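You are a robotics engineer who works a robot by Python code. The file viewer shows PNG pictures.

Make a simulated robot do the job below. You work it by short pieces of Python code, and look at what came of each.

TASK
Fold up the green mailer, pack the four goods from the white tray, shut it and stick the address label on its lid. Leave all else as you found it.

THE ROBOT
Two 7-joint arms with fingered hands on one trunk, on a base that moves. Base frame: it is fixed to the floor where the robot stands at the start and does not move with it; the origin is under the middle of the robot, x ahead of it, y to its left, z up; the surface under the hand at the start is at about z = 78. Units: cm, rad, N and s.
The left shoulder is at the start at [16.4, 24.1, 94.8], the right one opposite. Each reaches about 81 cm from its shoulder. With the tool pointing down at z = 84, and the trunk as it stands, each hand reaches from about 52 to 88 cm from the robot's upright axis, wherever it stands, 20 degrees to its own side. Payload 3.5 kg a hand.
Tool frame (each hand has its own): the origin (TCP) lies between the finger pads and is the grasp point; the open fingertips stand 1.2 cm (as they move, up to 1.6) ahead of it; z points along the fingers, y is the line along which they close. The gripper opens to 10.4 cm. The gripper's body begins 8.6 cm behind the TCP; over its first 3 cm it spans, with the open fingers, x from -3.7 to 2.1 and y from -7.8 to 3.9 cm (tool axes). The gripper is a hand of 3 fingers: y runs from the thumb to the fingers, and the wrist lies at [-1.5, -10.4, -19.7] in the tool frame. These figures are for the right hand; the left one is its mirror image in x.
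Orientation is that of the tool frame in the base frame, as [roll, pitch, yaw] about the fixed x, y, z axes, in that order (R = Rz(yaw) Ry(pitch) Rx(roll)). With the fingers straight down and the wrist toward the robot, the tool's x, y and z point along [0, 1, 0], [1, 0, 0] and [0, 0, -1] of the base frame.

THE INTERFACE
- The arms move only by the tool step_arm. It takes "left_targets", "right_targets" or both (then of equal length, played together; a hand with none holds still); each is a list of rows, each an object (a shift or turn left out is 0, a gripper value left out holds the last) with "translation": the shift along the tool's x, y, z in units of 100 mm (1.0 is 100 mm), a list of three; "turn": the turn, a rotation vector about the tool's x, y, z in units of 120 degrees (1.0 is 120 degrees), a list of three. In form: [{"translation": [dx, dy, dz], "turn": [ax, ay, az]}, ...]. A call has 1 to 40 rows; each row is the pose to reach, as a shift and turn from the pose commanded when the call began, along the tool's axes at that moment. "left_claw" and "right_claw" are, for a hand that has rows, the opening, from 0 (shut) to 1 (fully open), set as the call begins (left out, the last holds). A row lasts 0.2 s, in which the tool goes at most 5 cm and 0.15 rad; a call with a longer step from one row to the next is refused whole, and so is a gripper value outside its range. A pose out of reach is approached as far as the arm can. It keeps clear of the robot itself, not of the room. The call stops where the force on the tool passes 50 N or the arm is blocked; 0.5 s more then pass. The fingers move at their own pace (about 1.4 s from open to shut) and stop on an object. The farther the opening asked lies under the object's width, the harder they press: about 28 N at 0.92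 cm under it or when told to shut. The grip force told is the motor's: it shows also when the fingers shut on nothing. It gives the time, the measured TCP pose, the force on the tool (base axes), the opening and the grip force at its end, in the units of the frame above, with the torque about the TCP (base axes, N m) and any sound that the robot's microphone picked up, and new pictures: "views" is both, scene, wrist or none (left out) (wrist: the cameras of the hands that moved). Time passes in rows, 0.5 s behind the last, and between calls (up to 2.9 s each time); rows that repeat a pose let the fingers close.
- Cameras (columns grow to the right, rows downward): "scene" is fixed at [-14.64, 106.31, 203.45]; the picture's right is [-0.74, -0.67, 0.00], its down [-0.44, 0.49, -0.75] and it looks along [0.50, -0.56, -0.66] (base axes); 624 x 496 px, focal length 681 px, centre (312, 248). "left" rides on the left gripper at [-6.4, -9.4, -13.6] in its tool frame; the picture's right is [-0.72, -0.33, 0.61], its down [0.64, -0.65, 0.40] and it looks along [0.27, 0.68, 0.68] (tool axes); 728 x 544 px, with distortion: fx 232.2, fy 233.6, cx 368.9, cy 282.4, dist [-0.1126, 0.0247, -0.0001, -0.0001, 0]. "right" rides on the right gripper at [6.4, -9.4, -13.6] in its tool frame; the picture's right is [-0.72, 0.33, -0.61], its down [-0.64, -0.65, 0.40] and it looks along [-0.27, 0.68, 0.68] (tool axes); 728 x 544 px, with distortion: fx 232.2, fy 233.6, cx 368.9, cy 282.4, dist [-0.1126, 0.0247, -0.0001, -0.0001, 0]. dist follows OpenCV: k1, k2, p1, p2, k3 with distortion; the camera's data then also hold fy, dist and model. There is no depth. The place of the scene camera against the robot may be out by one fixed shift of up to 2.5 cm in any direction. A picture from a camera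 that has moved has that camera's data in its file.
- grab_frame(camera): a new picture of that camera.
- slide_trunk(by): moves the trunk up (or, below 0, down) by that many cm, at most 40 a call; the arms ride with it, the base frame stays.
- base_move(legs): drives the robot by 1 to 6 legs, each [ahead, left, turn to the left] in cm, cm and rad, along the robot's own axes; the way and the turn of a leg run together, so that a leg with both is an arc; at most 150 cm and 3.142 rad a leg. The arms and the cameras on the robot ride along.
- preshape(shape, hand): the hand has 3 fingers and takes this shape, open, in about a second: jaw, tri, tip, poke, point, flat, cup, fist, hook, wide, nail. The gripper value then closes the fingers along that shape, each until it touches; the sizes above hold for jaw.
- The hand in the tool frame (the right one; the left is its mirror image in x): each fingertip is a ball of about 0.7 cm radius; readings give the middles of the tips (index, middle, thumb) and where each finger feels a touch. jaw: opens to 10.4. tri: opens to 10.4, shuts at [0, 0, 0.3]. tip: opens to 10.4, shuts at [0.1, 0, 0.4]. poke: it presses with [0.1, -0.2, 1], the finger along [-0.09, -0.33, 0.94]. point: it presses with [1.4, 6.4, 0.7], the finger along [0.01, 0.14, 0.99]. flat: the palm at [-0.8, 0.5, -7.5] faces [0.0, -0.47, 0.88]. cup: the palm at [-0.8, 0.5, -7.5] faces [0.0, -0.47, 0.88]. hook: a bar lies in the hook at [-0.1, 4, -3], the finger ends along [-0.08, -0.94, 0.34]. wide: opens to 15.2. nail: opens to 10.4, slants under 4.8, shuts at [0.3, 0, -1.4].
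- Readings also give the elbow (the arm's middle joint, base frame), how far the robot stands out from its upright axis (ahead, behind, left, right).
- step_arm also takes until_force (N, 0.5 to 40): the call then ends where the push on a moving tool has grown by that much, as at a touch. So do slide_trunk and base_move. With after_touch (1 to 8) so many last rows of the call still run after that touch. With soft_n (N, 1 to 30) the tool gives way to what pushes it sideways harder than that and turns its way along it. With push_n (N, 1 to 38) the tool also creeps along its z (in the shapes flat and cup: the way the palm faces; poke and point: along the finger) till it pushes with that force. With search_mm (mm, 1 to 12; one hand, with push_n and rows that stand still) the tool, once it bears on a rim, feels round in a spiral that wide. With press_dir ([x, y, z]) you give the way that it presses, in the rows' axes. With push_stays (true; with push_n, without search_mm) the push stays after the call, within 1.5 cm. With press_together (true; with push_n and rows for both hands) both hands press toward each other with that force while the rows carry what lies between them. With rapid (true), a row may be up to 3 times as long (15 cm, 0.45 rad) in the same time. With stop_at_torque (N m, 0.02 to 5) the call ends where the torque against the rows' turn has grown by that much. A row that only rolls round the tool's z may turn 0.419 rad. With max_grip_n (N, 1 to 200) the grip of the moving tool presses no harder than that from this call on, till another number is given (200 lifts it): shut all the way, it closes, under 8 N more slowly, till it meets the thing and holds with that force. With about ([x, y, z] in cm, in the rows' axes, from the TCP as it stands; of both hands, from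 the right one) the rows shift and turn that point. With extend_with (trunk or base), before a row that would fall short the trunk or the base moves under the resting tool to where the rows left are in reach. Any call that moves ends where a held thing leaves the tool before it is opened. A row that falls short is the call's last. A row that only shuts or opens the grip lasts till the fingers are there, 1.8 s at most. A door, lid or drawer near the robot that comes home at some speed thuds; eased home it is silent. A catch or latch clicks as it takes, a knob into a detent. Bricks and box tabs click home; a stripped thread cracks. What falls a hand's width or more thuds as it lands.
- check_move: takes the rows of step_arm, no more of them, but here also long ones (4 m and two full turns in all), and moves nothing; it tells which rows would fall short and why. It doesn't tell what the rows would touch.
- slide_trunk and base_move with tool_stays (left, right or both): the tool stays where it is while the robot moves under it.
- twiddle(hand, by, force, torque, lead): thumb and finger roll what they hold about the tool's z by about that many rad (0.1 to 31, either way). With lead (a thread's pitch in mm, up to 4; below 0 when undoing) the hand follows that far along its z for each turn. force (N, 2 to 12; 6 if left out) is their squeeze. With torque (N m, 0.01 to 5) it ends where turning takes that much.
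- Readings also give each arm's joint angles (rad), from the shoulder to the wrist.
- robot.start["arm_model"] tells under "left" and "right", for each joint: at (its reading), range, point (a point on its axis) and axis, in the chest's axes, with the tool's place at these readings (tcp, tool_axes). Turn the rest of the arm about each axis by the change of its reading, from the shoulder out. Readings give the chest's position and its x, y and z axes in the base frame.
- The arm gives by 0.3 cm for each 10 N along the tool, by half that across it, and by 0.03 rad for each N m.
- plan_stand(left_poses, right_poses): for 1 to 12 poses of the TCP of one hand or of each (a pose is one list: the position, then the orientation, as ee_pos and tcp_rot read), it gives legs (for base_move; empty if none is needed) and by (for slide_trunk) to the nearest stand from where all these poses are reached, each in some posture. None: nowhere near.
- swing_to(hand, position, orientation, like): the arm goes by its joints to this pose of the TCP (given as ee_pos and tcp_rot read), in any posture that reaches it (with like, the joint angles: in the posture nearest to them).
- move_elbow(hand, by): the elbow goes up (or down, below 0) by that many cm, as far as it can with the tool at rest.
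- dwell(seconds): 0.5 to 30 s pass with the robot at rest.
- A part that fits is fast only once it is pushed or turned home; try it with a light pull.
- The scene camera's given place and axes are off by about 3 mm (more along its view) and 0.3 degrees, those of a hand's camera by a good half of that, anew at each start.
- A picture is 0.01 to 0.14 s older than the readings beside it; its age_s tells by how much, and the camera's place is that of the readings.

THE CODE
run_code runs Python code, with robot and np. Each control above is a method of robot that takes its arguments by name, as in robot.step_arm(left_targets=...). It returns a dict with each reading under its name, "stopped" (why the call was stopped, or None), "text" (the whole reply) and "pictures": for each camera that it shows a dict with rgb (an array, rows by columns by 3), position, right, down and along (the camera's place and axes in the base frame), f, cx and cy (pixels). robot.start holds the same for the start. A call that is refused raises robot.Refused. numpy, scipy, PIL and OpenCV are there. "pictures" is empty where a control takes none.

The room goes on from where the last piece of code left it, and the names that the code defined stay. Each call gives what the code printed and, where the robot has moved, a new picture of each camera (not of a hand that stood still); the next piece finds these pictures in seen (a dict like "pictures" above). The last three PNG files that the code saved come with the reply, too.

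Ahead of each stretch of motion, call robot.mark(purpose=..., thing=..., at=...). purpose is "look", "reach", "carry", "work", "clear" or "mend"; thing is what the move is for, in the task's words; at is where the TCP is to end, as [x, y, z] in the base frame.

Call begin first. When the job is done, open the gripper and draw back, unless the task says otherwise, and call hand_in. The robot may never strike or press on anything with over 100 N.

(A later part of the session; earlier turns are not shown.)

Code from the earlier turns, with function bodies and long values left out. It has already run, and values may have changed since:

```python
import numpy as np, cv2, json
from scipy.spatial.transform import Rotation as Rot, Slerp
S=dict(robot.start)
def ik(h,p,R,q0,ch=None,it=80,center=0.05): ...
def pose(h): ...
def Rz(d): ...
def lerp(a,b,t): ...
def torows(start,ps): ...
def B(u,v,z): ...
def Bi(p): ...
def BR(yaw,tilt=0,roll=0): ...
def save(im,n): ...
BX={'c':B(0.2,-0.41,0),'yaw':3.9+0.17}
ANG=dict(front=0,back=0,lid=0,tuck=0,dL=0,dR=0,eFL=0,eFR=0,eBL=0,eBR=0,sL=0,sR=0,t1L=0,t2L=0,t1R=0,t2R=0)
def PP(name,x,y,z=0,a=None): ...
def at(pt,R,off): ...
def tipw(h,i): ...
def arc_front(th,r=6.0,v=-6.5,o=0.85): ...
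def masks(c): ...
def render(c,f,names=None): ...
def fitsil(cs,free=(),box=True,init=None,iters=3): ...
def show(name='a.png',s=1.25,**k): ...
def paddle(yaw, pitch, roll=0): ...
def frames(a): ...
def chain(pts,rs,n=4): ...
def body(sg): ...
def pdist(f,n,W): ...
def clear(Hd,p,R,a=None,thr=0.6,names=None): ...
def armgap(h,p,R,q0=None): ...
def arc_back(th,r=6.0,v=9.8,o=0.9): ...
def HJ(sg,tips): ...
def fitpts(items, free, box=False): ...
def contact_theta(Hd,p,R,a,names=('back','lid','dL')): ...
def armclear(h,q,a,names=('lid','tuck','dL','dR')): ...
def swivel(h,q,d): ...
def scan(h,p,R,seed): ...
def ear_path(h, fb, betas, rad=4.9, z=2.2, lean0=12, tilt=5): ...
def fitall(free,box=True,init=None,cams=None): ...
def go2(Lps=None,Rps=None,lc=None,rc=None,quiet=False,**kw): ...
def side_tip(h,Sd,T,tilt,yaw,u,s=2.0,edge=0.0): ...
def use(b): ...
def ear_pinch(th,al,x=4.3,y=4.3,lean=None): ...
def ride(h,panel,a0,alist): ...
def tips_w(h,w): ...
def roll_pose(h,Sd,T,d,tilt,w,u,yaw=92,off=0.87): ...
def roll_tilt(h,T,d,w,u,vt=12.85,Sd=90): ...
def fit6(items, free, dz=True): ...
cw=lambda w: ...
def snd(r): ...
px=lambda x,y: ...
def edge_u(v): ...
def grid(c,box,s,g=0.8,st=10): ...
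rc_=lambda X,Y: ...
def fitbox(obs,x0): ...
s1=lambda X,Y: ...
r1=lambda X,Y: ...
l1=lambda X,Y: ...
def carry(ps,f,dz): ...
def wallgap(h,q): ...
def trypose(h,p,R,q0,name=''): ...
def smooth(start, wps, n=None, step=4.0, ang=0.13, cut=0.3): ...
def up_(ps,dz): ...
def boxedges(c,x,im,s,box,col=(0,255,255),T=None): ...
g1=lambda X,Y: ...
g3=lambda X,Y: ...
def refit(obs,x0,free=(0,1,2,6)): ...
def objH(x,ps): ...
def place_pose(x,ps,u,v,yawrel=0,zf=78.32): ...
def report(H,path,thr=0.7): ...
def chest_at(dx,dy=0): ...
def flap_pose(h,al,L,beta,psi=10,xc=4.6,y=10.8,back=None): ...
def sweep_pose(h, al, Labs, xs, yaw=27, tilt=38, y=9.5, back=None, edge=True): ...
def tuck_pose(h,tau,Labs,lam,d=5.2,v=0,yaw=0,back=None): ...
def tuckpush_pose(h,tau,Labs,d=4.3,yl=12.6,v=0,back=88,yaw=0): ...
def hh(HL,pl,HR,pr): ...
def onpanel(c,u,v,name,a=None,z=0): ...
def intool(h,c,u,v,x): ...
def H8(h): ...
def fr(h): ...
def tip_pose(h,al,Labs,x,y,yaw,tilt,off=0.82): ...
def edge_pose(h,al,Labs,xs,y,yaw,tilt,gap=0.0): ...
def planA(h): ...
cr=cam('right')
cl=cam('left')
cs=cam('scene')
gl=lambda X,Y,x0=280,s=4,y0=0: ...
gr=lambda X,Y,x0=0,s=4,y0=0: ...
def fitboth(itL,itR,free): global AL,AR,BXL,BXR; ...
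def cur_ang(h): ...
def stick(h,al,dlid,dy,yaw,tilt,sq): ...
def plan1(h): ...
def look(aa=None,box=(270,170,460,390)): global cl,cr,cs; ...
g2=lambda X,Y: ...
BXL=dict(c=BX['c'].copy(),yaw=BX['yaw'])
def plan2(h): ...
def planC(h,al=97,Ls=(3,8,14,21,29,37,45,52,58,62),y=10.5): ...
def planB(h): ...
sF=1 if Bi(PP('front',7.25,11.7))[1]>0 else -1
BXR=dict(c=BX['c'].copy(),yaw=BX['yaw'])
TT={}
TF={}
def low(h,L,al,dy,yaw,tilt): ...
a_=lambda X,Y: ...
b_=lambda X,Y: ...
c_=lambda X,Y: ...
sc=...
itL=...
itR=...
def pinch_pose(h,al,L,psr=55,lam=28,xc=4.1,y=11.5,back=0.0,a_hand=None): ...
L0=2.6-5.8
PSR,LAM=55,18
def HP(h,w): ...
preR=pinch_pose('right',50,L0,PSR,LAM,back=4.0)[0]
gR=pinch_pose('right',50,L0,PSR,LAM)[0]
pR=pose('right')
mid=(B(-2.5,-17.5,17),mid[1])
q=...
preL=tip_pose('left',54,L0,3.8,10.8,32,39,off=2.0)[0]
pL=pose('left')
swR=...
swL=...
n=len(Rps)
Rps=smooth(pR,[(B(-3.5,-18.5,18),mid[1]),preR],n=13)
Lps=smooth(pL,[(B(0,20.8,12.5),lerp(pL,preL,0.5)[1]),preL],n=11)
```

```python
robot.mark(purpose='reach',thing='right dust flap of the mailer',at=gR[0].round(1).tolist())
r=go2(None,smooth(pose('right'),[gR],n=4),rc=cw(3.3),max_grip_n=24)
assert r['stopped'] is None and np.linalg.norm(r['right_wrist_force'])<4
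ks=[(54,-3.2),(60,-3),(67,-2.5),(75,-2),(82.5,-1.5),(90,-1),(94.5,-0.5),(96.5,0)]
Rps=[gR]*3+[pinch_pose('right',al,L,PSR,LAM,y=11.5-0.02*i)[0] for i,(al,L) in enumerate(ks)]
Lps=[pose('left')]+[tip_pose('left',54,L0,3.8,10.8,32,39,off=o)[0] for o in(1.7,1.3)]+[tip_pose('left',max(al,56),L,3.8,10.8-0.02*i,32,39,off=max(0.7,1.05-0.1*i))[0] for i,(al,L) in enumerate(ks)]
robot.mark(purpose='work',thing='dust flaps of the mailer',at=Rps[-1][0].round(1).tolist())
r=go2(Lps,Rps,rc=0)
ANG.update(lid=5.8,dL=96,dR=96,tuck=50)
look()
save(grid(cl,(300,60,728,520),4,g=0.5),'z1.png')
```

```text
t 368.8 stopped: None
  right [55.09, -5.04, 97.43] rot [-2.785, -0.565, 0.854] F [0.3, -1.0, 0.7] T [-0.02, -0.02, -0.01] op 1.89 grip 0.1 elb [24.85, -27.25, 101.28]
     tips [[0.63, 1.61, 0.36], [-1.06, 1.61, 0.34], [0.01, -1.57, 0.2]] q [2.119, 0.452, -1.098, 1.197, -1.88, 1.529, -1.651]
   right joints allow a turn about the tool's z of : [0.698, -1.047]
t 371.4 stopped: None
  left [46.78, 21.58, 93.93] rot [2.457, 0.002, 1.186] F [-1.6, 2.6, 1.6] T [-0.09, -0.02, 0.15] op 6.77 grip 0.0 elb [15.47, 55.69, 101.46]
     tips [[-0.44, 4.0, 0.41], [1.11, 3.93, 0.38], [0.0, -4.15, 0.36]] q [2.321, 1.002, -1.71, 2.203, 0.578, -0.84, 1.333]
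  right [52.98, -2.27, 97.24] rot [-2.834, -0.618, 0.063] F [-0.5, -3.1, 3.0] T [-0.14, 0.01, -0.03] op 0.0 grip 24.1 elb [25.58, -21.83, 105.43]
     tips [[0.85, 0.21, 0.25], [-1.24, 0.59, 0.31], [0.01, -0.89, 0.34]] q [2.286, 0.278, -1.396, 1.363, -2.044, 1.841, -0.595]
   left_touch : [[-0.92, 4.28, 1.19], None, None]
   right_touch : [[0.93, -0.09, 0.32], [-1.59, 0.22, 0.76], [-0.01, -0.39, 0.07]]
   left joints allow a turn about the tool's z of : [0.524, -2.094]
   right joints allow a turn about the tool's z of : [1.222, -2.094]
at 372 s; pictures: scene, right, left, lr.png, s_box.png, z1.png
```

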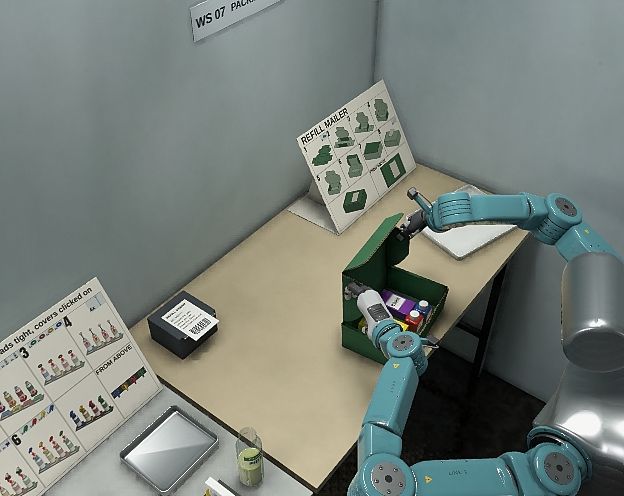

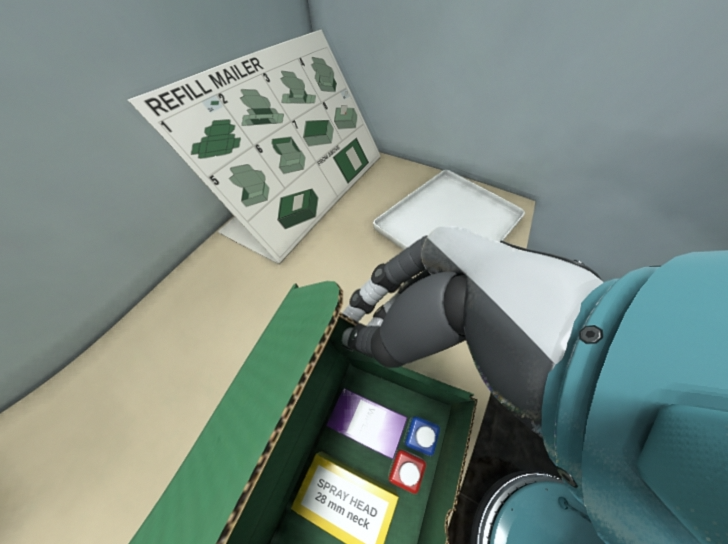

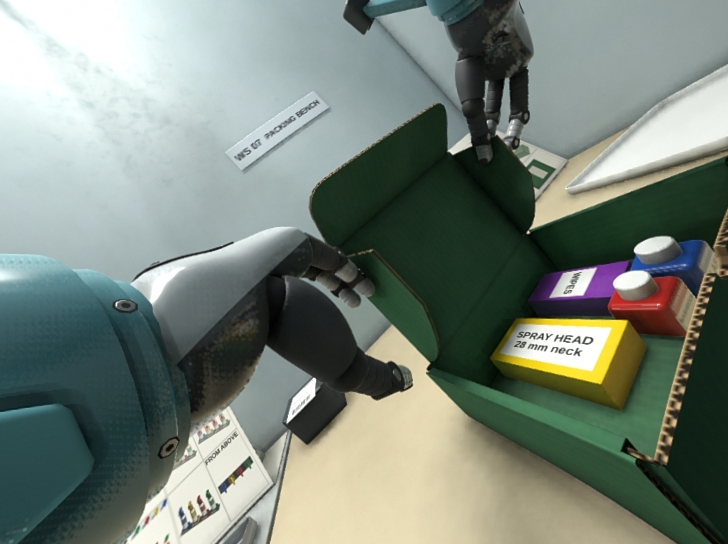

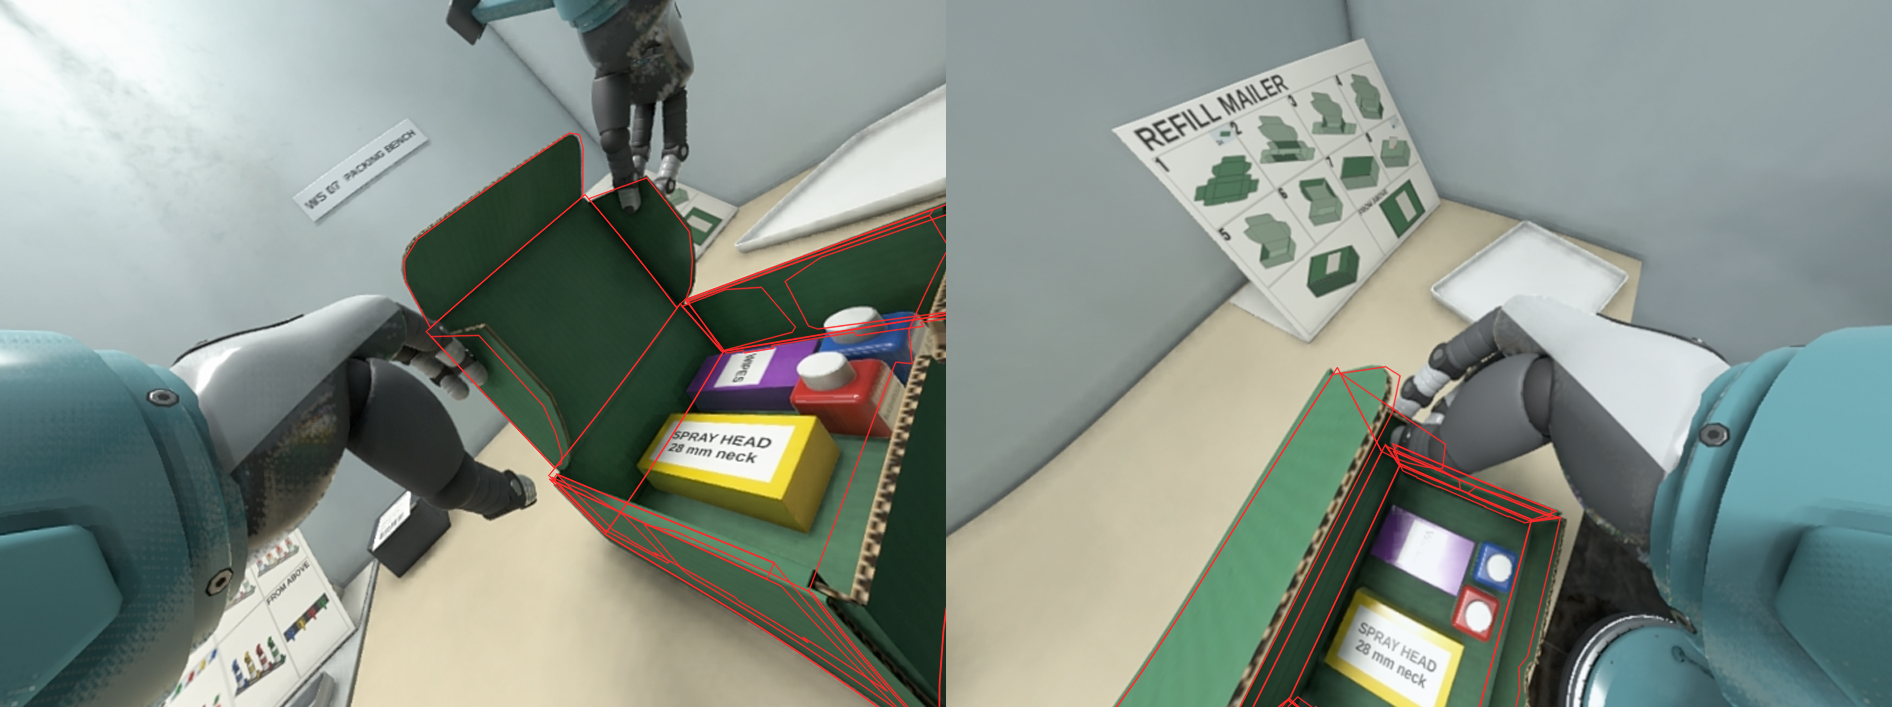

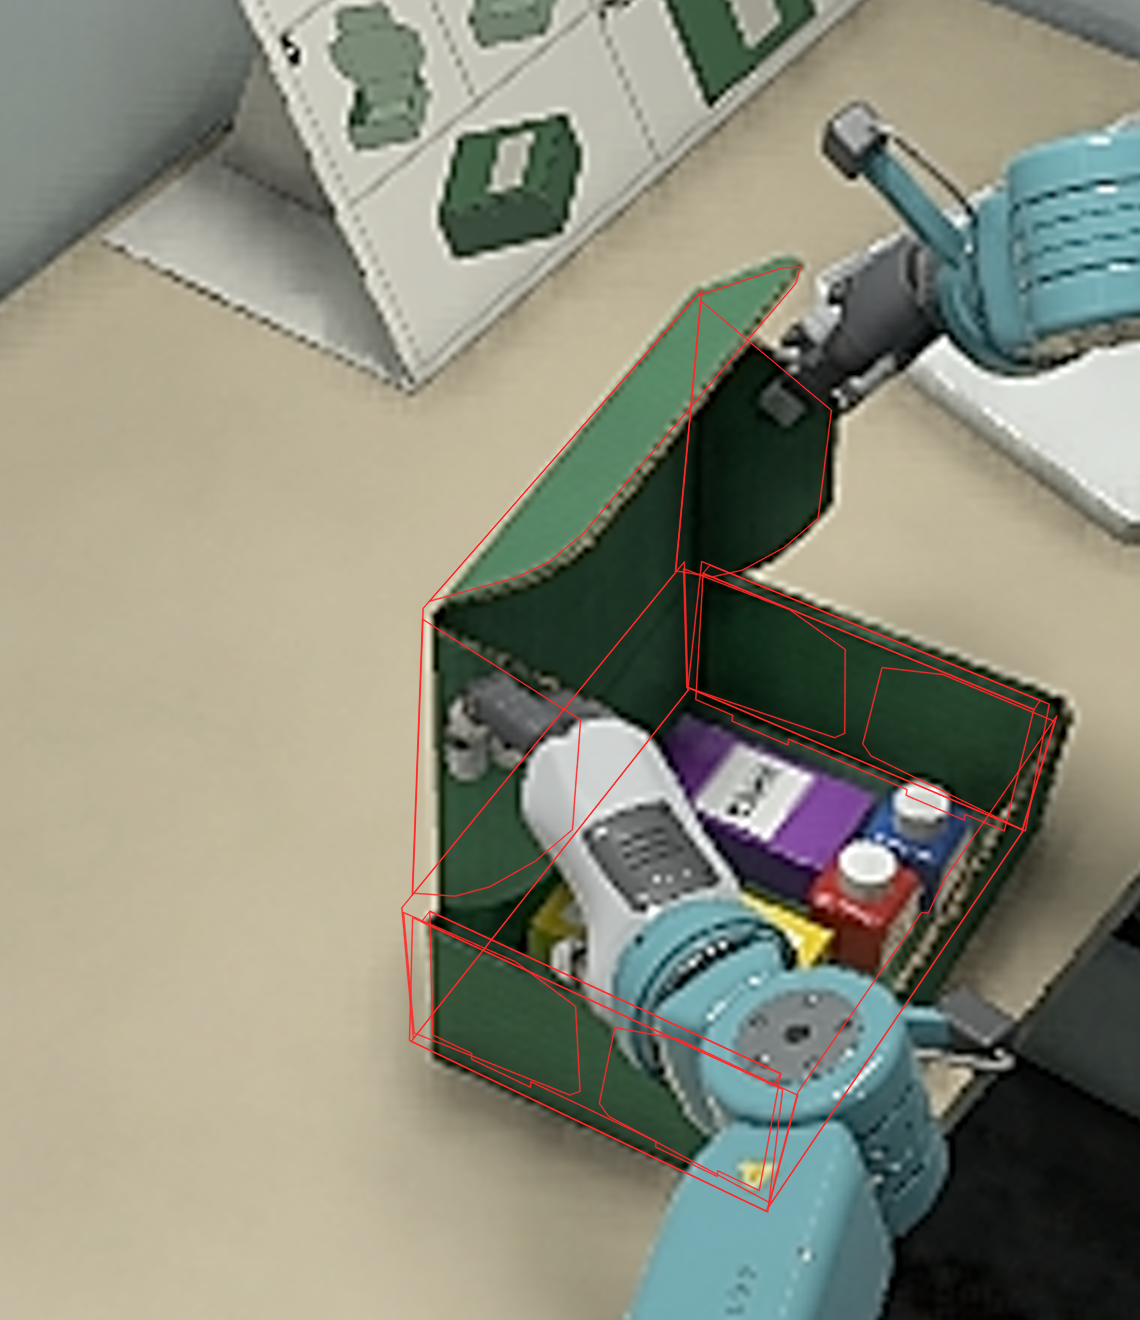

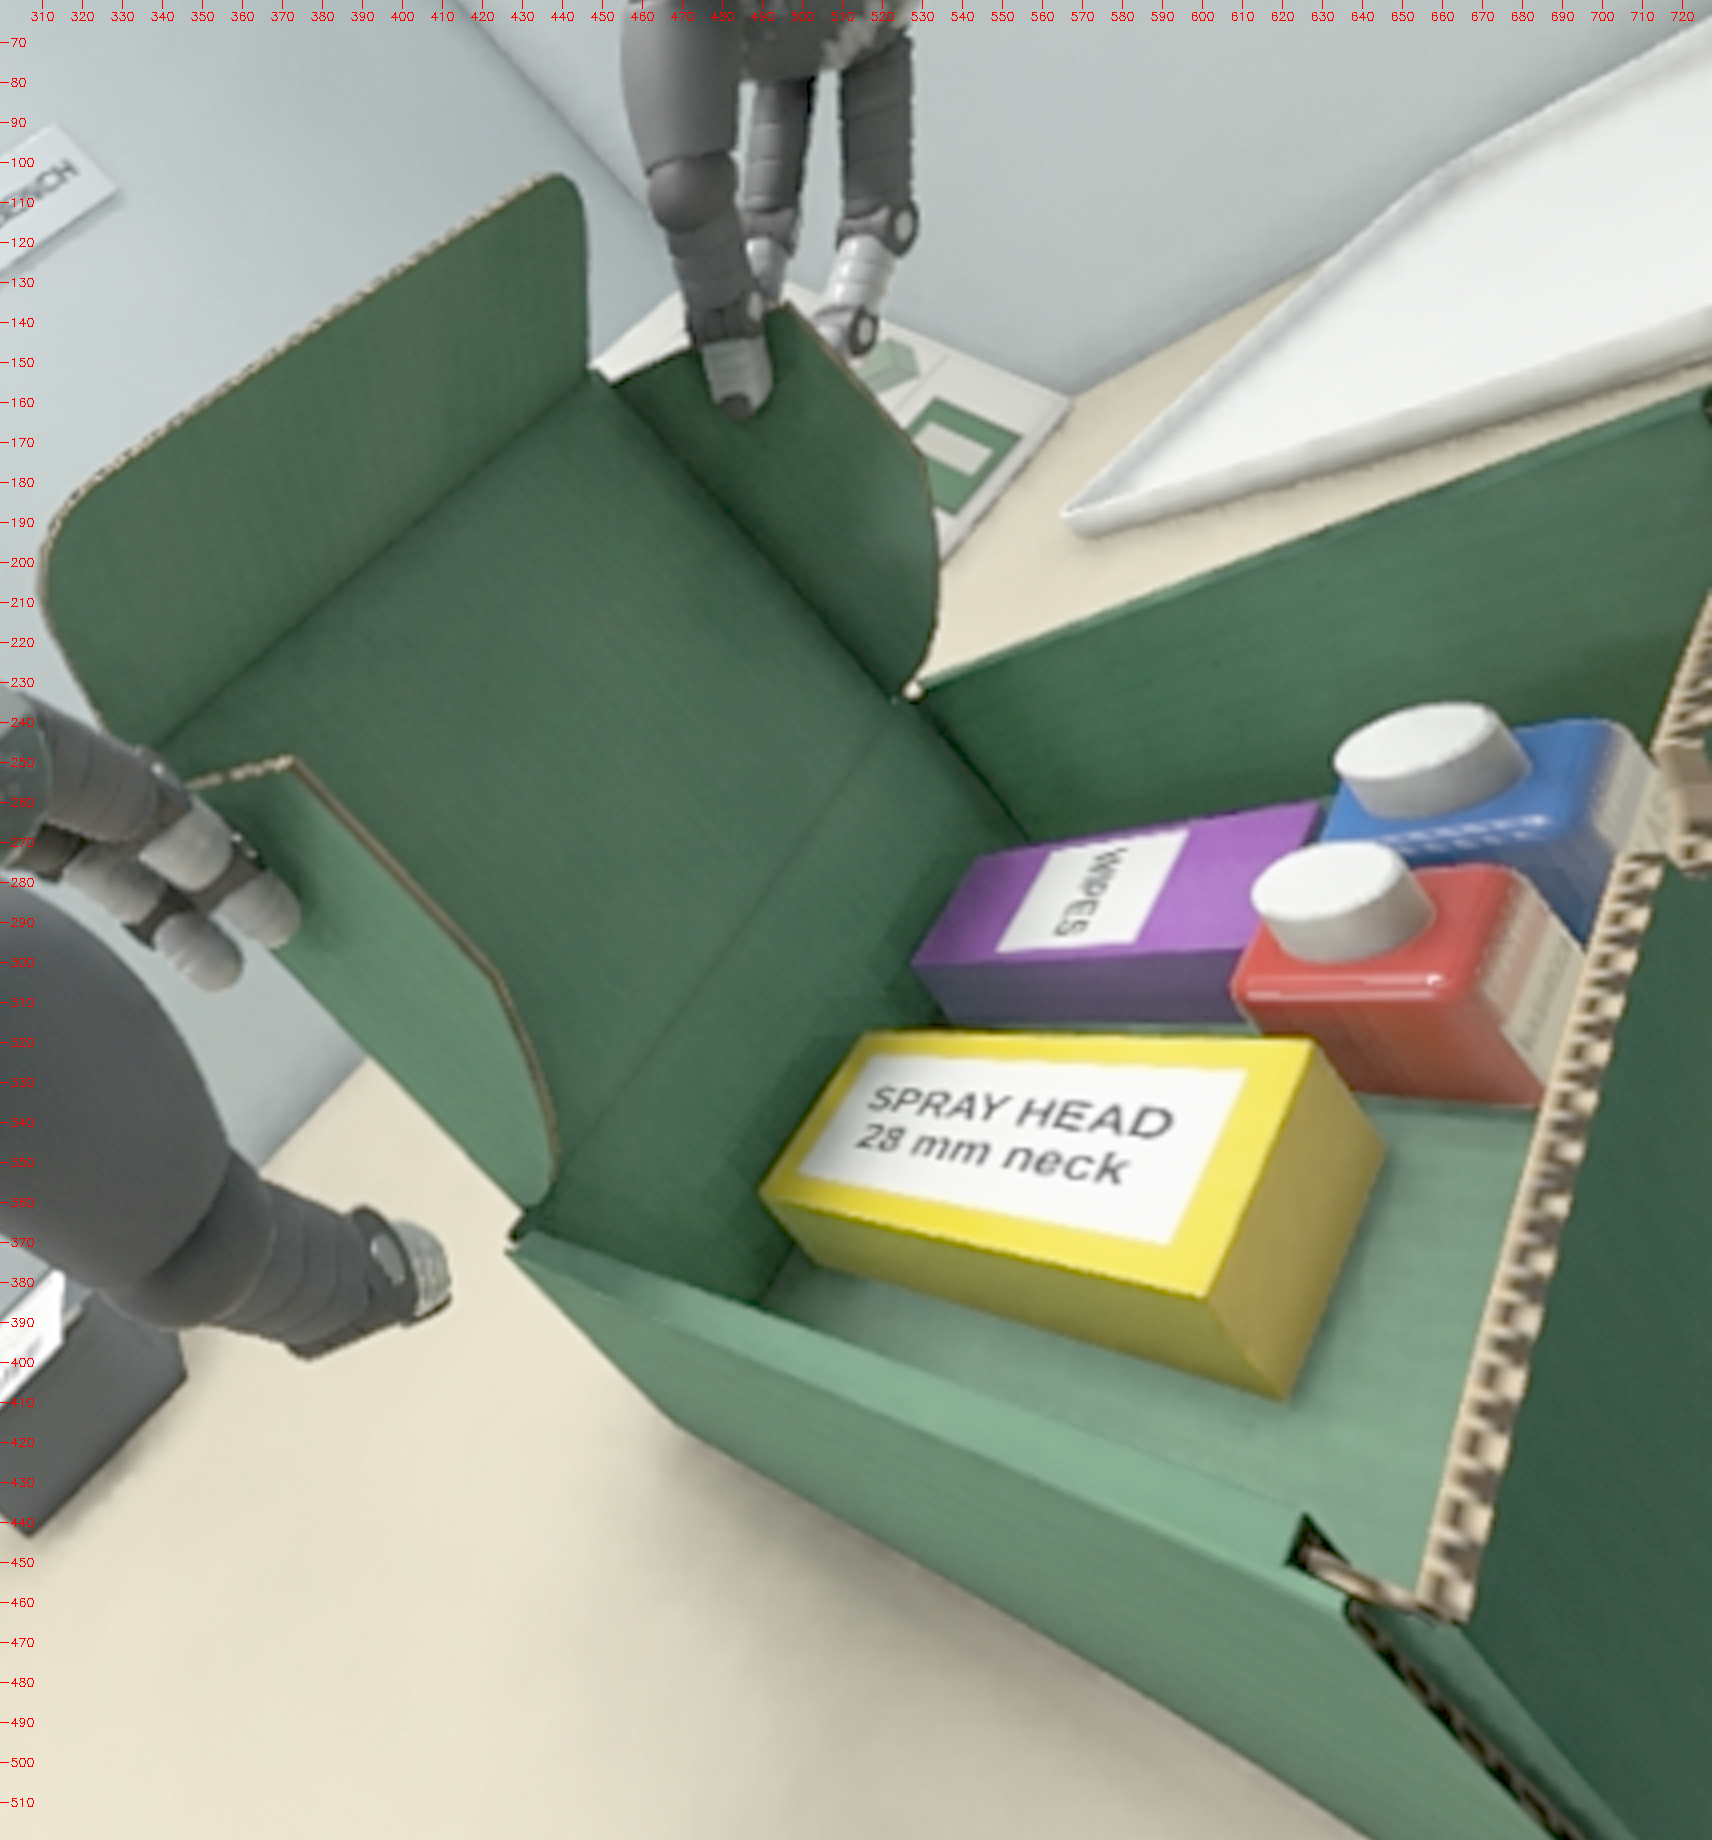

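```python
a_=lambda X,Y:gl(X,Y,300,4,60)
itL=[(cl,'dL',(6.4,-12.5,0.0),a_(290,762)),(cl,'dL',(6.4,-6.7,0.0),a_(495,975)),(cl,'lid',(15.4,-10.9,0.1),a_(596,370)),(cl,'dR',(6.4,12.5,0.0),a_(786,305)),(cl,'dR',(6.4,6.7,0.0),a_(924,460)),(cl,'lid',(0,-10.9,0.1),a_(896,700)),(cl,'base',(8.0,11.99,-0.15),a_(676,1422)),(cl,'front',(7.25,11.7*sF,0),a_(1443,1613))]
dRL=(BXR['c']-BXL['c'],BXR['yaw']-BXL['yaw']);print(dRL)
use(BXL);s=fit6(itL,['lid','dL','dR']);print(s.fun.round(1));BXL=dict(c=BX['c'].copy(),yaw=BX['yaw']);AL=dict(ANG)
BXR=dict(c=BXL['c']+dRL[0],yaw=BXL['yaw']+0.5);AR=dict(ANG)
h='left';fr(h);TT[h]=np.array(S[h+'_fingertips'][0]);TF[h]=(np.linalg.inv(frames(AL)['dL'])@np.r_[tipw(h,0),1])[:3];print(TF[h].round(2),cur_ang(h))
use(BXR);print('right pinch on flap',(np.linalg.inv(frames(AR)['dR'])@np.r_[tipw('right',2),1])[:3].round(2))
L0=AL['lid']+AL['back']-90;print('L0',L0)
Ls=np.array([2,6,11,17,24,31,38,45,51,55,57.0]);Ls=L0+(Ls/57)*(57-L0)
y0,t0=cur_ang('left');y0=abs(y0)
Lp=[low('left',L,AL['dL']+(96-AL['dL'])*min(1,(i+1)/2),0.1*min(1,L/25),y0+(38-y0)*L/57,t0) for i,L in enumerate(Ls)]
use(BXR)
al_=[{**AR,'lid':L+90-AR['back'],'dR':AR['dR']+(96-AR['dR'])*min(1,(i+1)/2)} for i,L in enumerate(Ls)]
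Rp=ride('right','dR',AR,al_)
Rp=[(p-frames(a)['lid'][:3,0]*0.12*min(1,L/15),R) for (p,R),a,L in zip(Rp,al_,Ls)]
for (ps,a),pr,ar in zip(Lp,Rp,al_):
    use(BXL);c1=clear(HP('left',8),*ps,a=a,thr=0.9);use(BXR);print(round(a['lid']),c1,clear(HP('right',1.65),*pr,a=ar,thr=0.9))
print(robot.check_move(left_targets=torows(pose('left'),[p for p,a in Lp]),right_targets=torows(pose('right'),Rp))['text'])
```

```text
(array([ 0.06, -0.39, -0.03]), np.float64(0.8245485177794318))
{'lid': np.float64(2.9), 'dL': np.float64(100.9), 'dR': np.float64(93.7)} [46.05  7.54 78.17] 10.6 rms 0.6
[ 0.1 -0.4 -0.2  0.3  0.2 -0.6 -0.4 -0.8 -0.4 -0.1 -0.2  1.6  1.6 -0.  -0.2  0.1 -0.2]
[  3.15 -10.61  -1.2 ] (np.float64(-32.65708433350063), np.float64(39.22426973635673))
right pinch on flap [ 4.25 11.66  0.99]
L0 -2.9303797861443996
5 {'index/dL': 0.3} {'index/dR': -0.1, 'middle/dR': -0.2, 'thumb/dR': 0.1}
9 {'index/dL': 0.3} {'index/dR': -0.1, 'middle/dR': -0.2, 'thumb/dR': 0.1}
14 {'index/dL': 0.3} {'index/dR': -0.1, 'middle/dR': -0.2, 'thumb/dR': 0.1}
21 {'index/dL': 0.3} {'index/dR': -0.1, 'middle/dR': -0.2, 'thumb/dR': 0.1}
28 {'index/dL': 0.3} {'index/dR': -0.1, 'middle/dR': -0.2, 'thumb/dR': 0.1}
35 {'index/dL': 0.3} {'index/dR': -0.1, 'middle/dR': -0.2, 'thumb/dR': 0.1}
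43 {'index/dL': 0.3} {'index/dR': -0.1, 'middle/dR': -0.2, 'thumb/dR': 0.1}
50 {'index/dL': 0.3} {'index/dR': -0.1, 'middle/dR': -0.2, 'thumb/dR': 0.1}
56 {'index/dL': 0.3} {'index/dR': -0.1, 'middle/dR': -0.2, 'thumb/dR': 0.1}
61 {'index/dL': 0.3} {'index/dR': -0.1, 'middle/dR': -0.2, 'middle/sR': 0.8, 'middle/t1R': 0.8, 'thumb/dR': 0.1}
63 {'index/dL': 0.3} {'index/dR': -0.1, 'middle/dR': -0.2, 'middle/eFR': 0.8, 'middle/sR': 0.3, 'middle/t1R': 0.3, 'middle/t2R': 0.5, 'thumb/dR': 0.1}
every row is in reach
left fingertips at the last pose, as now bent (base frame): [[41.8, 18.6, 88.3], [42.6, 20.1, 88.4], [36.5, 22.1, 83.3]]
right fingertips at the last pose, as now bent (base frame): [[45.1, -3.9, 88.9], [45.5, -3.6, 86.7], [44.8, -2.6, 88.1]]
at 372 s; pictures: scene
```

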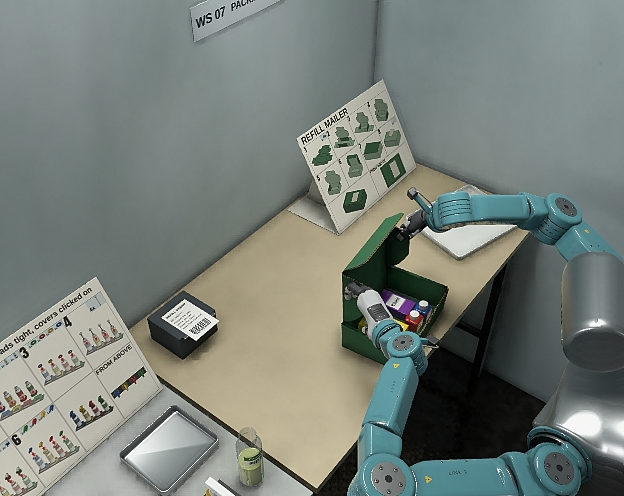

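```python
Ls=np.array([2,6,11,17,24,31,38,45,51,55,57.0]);Ls=L0+(Ls/57)*(55.5-L0)
Lp=[low('left',L,AL['dL']+(99-AL['dL'])*min(1,(i+1)/2),0.1*min(1,L/25),y0+(38-y0)*L/57,t0) for i,L in enumerate(Ls)]
use(BXR)
al_=[{**AR,'lid':L+90-AR['back'],'dR':AR['dR']+(96.5-AR['dR'])*min(1,(i+1)/2)} for i,L in enumerate(Ls)]
Rp=ride('right','dR',AR,al_)
Rp=[(p-frames(a)['lid'][:3,0]*0.12*np.clip(L/15,0,1),R) for (p,R),a,L in zip(Rp,al_,Ls)]
robot.mark(purpose='work',thing='lid of the mailer',at=Rp[-1][0].round(1).tolist())
r=go2([p for p,a in Lp],Rp)
ANG.update(lid=61.3,dL=97,dR=96)
look()
```

```text
t 374.2 stopped: None
  left [39.04, 20.51, 86.4] rot [2.459, -0.001, 1.086] F [-0.3, 1.9, -0.3] T [-0.06, 0.02, 0.06] op 6.68 grip 0.1 elb [12.98, 58.05, 97.1]
     tips [[-0.59, 4.02, 0.35], [1.11, 3.93, 0.38], [0.0, -4.15, 0.36]] q [2.122, 1.138, -1.749, 2.496, 0.251, -0.881, 1.466]
  right [44.75, -3.68, 88.48] rot [-0.9, -1.401, -1.841] F [2.3, -2.1, 1.8] T [0.01, 0.02, -0.11] op 0.08 grip 23.7 elb [25.65, -22.21, 104.7]
     tips [[1.0, 0.32, 0.29], [-0.81, 0.63, 0.33], [0.19, -0.84, 0.18]] q [2.36, 0.26, -2.316, 2.227, -2.855, 1.953, 0.965]
   left_touch : [[-0.91, 4.79, 0.43], None, None]
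   right_touch : [[0.88, -0.1, 0.42], [-0.77, 0.12, 0.52], [0.19, -0.34, 0.1]]
   left joints allow a turn about the tool's z of : [0.873, 0.0]
   right joints allow a turn about the tool's z of : [6.283, -0.175]
at 374 s; pictures: scene, right, left, lr.png, s_box.png
```

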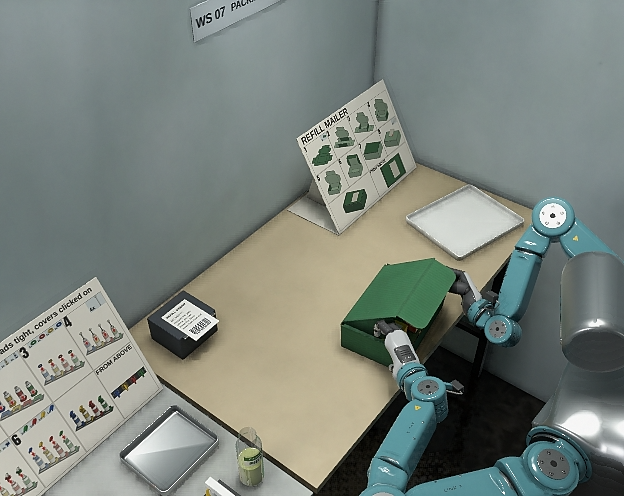

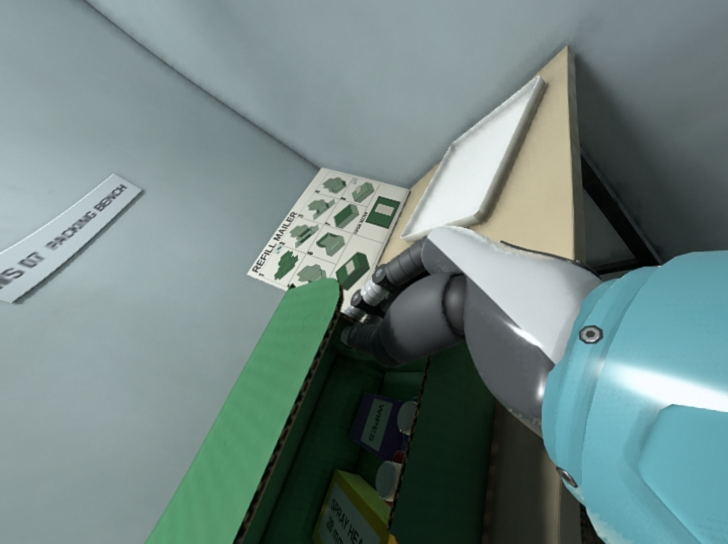

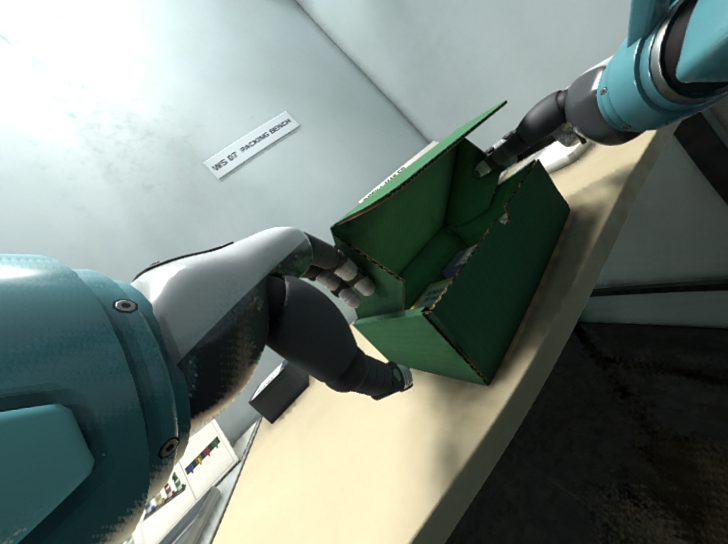

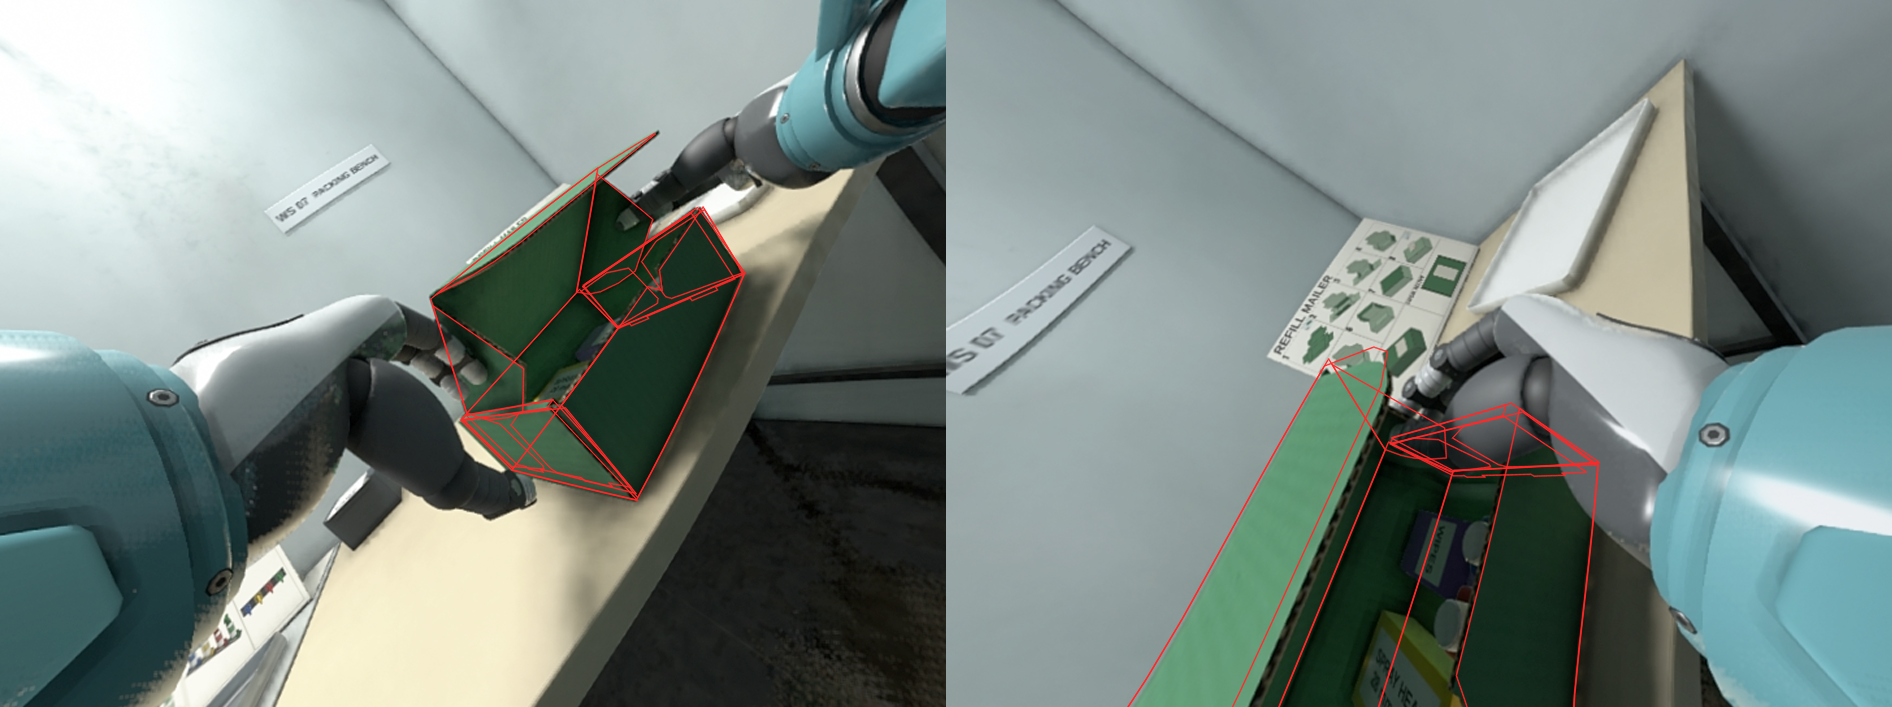

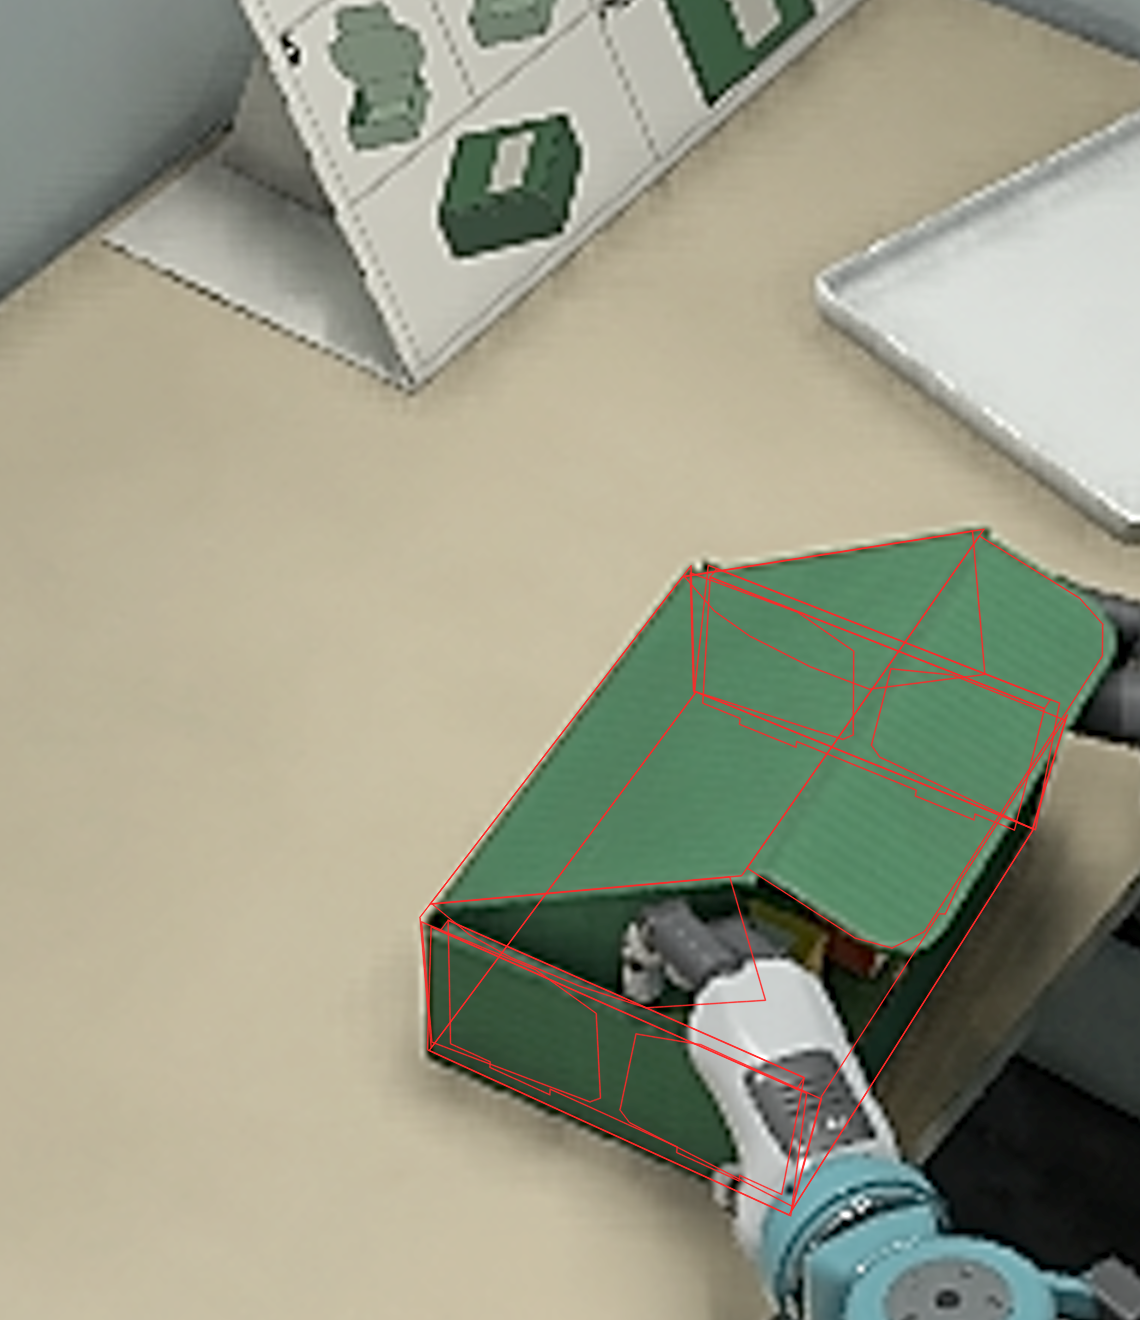

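```python
ANG.update(lid=61.3,dL=91,dR=91,tuck=50)
TIPC={'left':np.array([-0.6,0.7,0.4]),'right':np.array([0.6,0.7,0.4])}
def lid_pose(L,yl=8.0,v=1.0,off=0.82,yaw=-75,tilt=15,roll=0):
    use(BXL);a={'lid':L+90-ANG['back']}
    return at(PP('lid',yl,v,-off,a),BR(yaw,tilt,roll),TIPC['left']),a
def tk_pose(tau,L,R,d=4.2,v=-2,off=0.85):
    use(BXR);a={'lid':L+90-ANG['back'],'tuck':tau}
    return at(PP('tuck',d,v,-off,a),R,[0,0.0,0.5]),a
HCL=HP('left',1.45);HCR=HP('right',1.45)
for yaw,tilt,roll in[(-75,15,0),(-75,20,15),(-75,20,-15),(-60,15,0),(-85,25,0)]:
    o=[]
    for L in(55,70,91):
        ps,a=lid_pose(L,yaw=yaw,tilt=tilt,roll=roll);q,ep,er,m=ik('left',*ps,S['left_joint angles'],center=0.03,it=80)
        o.append((round(ep,1),round(m,2),clear(HCL,*ps,a=a,thr=0.6,names=['lid','tuck','t1L'])))
    print(yaw,tilt,roll,o,q.round(2),armgap('left',*ps,q))
pR=pose('right');use(BXR);res=[]
for yaw in(0,15,30,45):
  for tilt in(30,42,55):
    for rz in(0,30,60,90):
        R=BR(yaw-rz*0,tilt)@Rot.from_euler('z',rz,degrees=True).as_matrix();q=np.array(S['right_joint angles']);ms=[]
        for tau,L in[(50,56),(100,62),(98,71)]:
            ps,a=tk_pose(tau,L,R);q,ep,er,m=ik('right',*ps,q,center=0.03,it=60);ms.append(m-ep)
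        res.append((round(np.degrees(Rot.from_matrix(R@pR[1].T).magnitude())),yaw,tilt,rz,round(min(ms),2),q.round(1).tolist()))
for x in sorted(res):
    if x[4]>0.2: print(x)
```

```text
-75 15 0 [(np.float64(0.0), np.float64(0.9), {'index/lid': 0.0, 'thumb/lid': -0.1}), (np.float64(0.0), np.float64(0.94), {'index/lid': 0.0, 'middle/lid': 0.6, 'thumb/lid': -0.2}), (np.float64(0.0), np.float64(0.95), {'index/lid': 0.0, 'middle/lid': -0.0, 'thumb/lid': -0.3})] [ 2.    0.57 -1.37  1.57  1.71 -0.88 -0.14] ik 0.0 el [25. 45. 97.] wr [ 42.  24. 103.] bottle 17.3
-75 20 15 [(np.float64(0.0), np.float64(0.81), {'index/lid': 0.0, 'thumb/lid': -0.2}), (np.float64(0.0), np.float64(0.74), {'index/lid': 0.0, 'thumb/lid': -0.2}), (np.float64(0.0), np.float64(0.68), {'index/lid': 0.0, 'middle/lid': 0.4, 'thumb/lid': -0.3})] [ 2.07  0.65 -1.51  1.83  1.25 -0.7   0.21] ik 0.0 el [23. 48. 98.] wr [ 36.  23. 101.] bottle 17.7
-75 20 -15 [(np.float64(0.0), np.float64(0.57), {'index/lid': 0.0, 'thumb/lid': -0.3}), (np.float64(0.0), np.float64(0.54), {'index/lid': 0.0, 'middle/lid': 0.2, 'thumb/lid': -0.5}), (np.float64(0.0), np.float64(0.5), {'index/lid': 0.0, 'middle/lid': -0.4, 'thumb/lid': -0.6})] [ 2.37  0.5  -2.07  1.37 -0.23  0.66  2.25] ik 0.0 el [ 24.  44. 105.] wr [ 46.  27. 100.] bottle 20.4
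-60 15 0 [(np.float64(0.0), np.float64(0.85), {'index/lid': 0.0, 'thumb/lid': -0.4}), (np.float64(0.0), np.float64(0.84), {'index/lid': 0.0, 'middle/lid': 0.5, 'thumb/lid': -0.3}), (np.float64(0.0), np.float64(0.78), {'index/lid': 0.0, 'middle/lid': -0.0, 'thumb/lid': -0.3})] [ 2.06  0.6  -1.45  1.74  1.36 -0.86  0.39] ik 0.0 el [24. 46. 98.] wr [ 38.  22. 103.] bottle 17.8
-85 25 0 [(np.float64(0.0), np.float64(0.56), {'index/lid': 0.0, 'thumb/lid': -0.2}), (np.float64(0.0), np.float64(0.52), {'index/lid': 0.0, 'middle/lid': 0.6, 'thumb/lid': -0.3}), (np.float64(0.0), np.float64(0.47), {'index/lid': 0.0, 'middle/lid': -0.0, 'thumb/lid': -0.5})] [ 2.4   0.55 -2.09  1.5  -0.19  0.51  1.97] ik 0.0 el [ 23.  45. 105.] wr [ 44.  27. 100.] bottle 20.5
(42, 15, 55, 90, np.float64(0.24), [2.6, 0.1, -2.0, 2.2, -2.1, 1.7, 0.4])
(55, 15, 42, 90, np.float64(0.25), [2.6, 0.2, -1.9, 2.1, -1.9, 1.7, 0.1])
(58, 30, 42, 90, np.float64(0.27), [2.4, 0.4, -1.8, 2.2, -2.1, 1.6, -0.2])
(65, 45, 42, 90, np.float64(0.21), [2.3, 0.6, -1.7, 2.3, -2.3, 1.5, -0.5])
(66, 15, 42, 60, np.float64(0.22), [2.5, 0.2, -2.0, 2.3, -2.3, 1.7, -0.2])
(67, 15, 30, 90, np.float64(0.23), [2.6, 0.2, -1.9, 2.0, -1.7, 1.7, -0.2])
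(70, 30, 30, 90, np.float64(0.32), [2.5, 0.3, -1.8, 2.1, -1.9, 1.6, -0.4])
(73, 0, 30, 60, np.float64(0.21), [2.6, 0.1, -1.9, 2.0, -1.9, 1.7, -0.3])
(75, 45, 30, 90, np.float64(0.35), [2.4, 0.5, -1.7, 2.2, -2.0, 1.5, -0.7])
(76, 15, 30, 60, np.float64(0.31), [2.5, 0.3, -1.9, 2.2, -2.1, 1.7, -0.5])
(81, 30, 30, 60, np.float64(0.24), [2.4, 0.5, -1.7, 2.3, -2.3, 1.6, -0.8])
(88, 0, 30, 30, np.float64(0.28), [2.5, 0.3, -1.9, 2.2, -2.2, 1.7, -0.7])
(88, 45, 30, 60, np.float64(0.21), [2.2, 0.7, -1.6, 2.3, -2.4, 1.4, -1.2])
(107, 45, 30, 30, np.float64(0.22), [1.9, 0.8, -1.4, 2.3, -2.4, 1.0, -1.8])
(121, 30, 30, 0, np.float64(0.22), [1.9, 0.8, -1.4, 2.3, -2.4, 0.9, -2.1])
(122, 45, 42, 0, np.float64(0.29), [1.8, 1.0, -1.4, 2.2, -2.4, 0.4, -2.4])
at 374 s; pictures: none, as the robot has not moved
```

```python
def tips_on(h,panel,x,y,a,R,gap=0.0,tips=None):
    fr(h);sg=1 if h=='right' else -1;F=frames({**ANG,**a})[panel];n=F[:3,2]   # n points into the panel from outside
    T=np.array(tips if tips is not None else [[0.6*sg,0.7,0.4],[-1.1*sg,0.7,0.4],[0,-0.8,0.3]])@R.T
    c=T.mean(0);lead=((T-c)@n).max()
    return ((F@np.array([x,y,-(0.12+0.7+lead+gap),1]))[:3]-c,R)
use(BXL);RL=BR(-75,12,8);aL=lambda L:{'lid':L+90-ANG['back']}
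preL=tips_on('left','lid',7.5,1.5,aL(55.5),RL,gap=1.0);onL=tips_on('left','lid',7.5,1.5,aL(55.5),RL,gap=-0.8)
pL=pose('left');print(Bi(pL[0]).round(1),Bi(preL[0]).round(1))
Lps=smooth(pL,[(B(-2.5,17.5,11),lerp(pL,preL,0.2)[1]),(B(2.5,13,17),lerp(pL,preL,0.6)[1]),(preL[0]+Rz(10)@np.array([0.8,1.5,1.5]),RL),preL],n=12)
for ps in Lps: print(Bi(ps[0]).round(1),clear(HP('left',8),*ps,thr=0.8),clear(HCL,*ps,thr=0.8),round(hh(HCL,ps,HCR,pose('right')),1))
print(robot.check_move(left_targets=torows(pL,Lps+[onL]))['text'])
```

```text
[-4.5 14.   8.2] [ 3.4  1.7 13.6]
[-4.  14.8  8.9] {'index/dL': 0.5} {} 19.3
[-3.1 16.  10.1] {} {} 21.6
[-1.9 16.3 11.7] {} {} 23.0
[-0.6 15.7 13.2] {} {} 22.9
[ 0.6 14.5 14.7] {} {} 22.3
[ 1.7 12.9 15.6] {} {} 21.3
[ 2.6 10.9 16.1] {} {} 19.9
[ 3.3  8.7 16.1] {} {} 18.1
[ 3.7  6.3 15.6] {} {} 15.9
[ 3.9  3.9 15. ] {} {} 13.7
[ 3.8  2.3 14.1] {'thumb/lid': 0.6} {} 12.0
[ 3.4  1.7 13.6] {'thumb/lid': -0.0} {} 11.2
every row is in reach
left fingertips at the last pose, as now bent (base frame): [[49.5, 5.8, 90.6], [51.1, 6.6, 90.8], [46.6, 13.2, 89.0]]
at 374 s; pictures: scene
```

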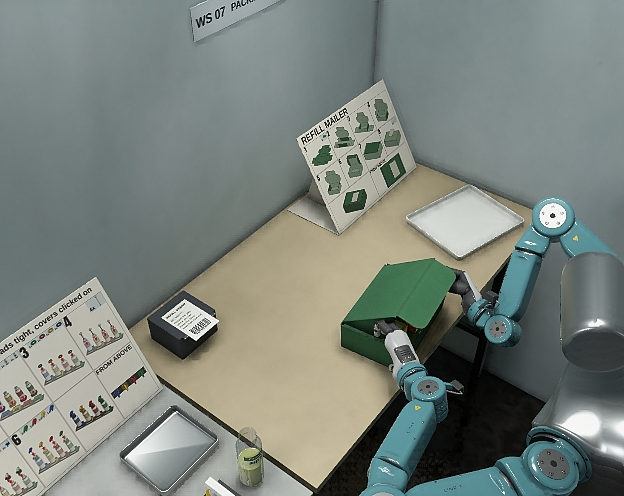

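```python
robot.mark(purpose='reach',thing='lid of the mailer',at=onL[0].round(1).tolist())
r=go2(Lps,None,lc=0,max_grip_n=12)
assert r['stopped'] is None and np.linalg.norm(r['left_wrist_force'])<4
p0=pose('left')
r=go2([lerp(p0,onL,t) for t in(0.35,0.55,0.7,0.85,1)],None,until_force=2.5)
print(r['right_wrist_force'])
look()
```

```text
t 377.2 stopped: None
  left [49.17, 10.0, 91.72] rot [2.934, -0.137, 0.481] F [0.2, -0.9, 1.6] T [-0.02, -0.01, 0.02] op 0.0 grip 12.1 elb [23.45, 43.61, 106.9]
     tips [[-0.57, 0.38, 0.46], [1.13, 0.25, 0.38], [-0.04, -0.44, 0.23]] q [2.41, 0.483, -1.796, 1.454, 1.988, -0.742, -0.227]
   right_touch : [[0.5, -0.05, 0.48], [-1.57, 0.2, 0.77], [-0.05, -0.35, 0.2]]
   left joints allow a turn about the tool's z of : [1.047, -2.793]
t 378.9 stopped: stopped in row 5 (left hand): the force on the tool changed by as much as was asked; the commanded pose now lies on the row's line, as far along as the tool got
  left [48.4, 9.64, 90.69] rot [2.936, -0.135, 0.472] F [0.4, -0.3, 0.0] T [-0.02, -0.02, 0.02] op 0.0 grip 12.1 elb [23.59, 43.64, 106.5]
     tips [[-0.54, 0.27, 0.34], [1.02, 0.08, 0.39], [0.09, -0.43, 0.2]] q [2.405, 0.489, -1.803, 1.496, 1.96, -0.717, -0.197]
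   right_touch : [[0.49, -0.11, 0.34], [-1.34, 0.25, 0.54], [0.19, -0.3, 0.17]]
   left joints allow a turn about the tool's z of : [1.047, -2.793]
   stopped in row 5 (left hand) : the force on the tool changed by as much as was asked; the commanded pose now lies on the row's line, as far along as the tool got
[1.2, -1.2, 0.6]
at 379 s; pictures: scene, left, lr.png, s_box.png
```

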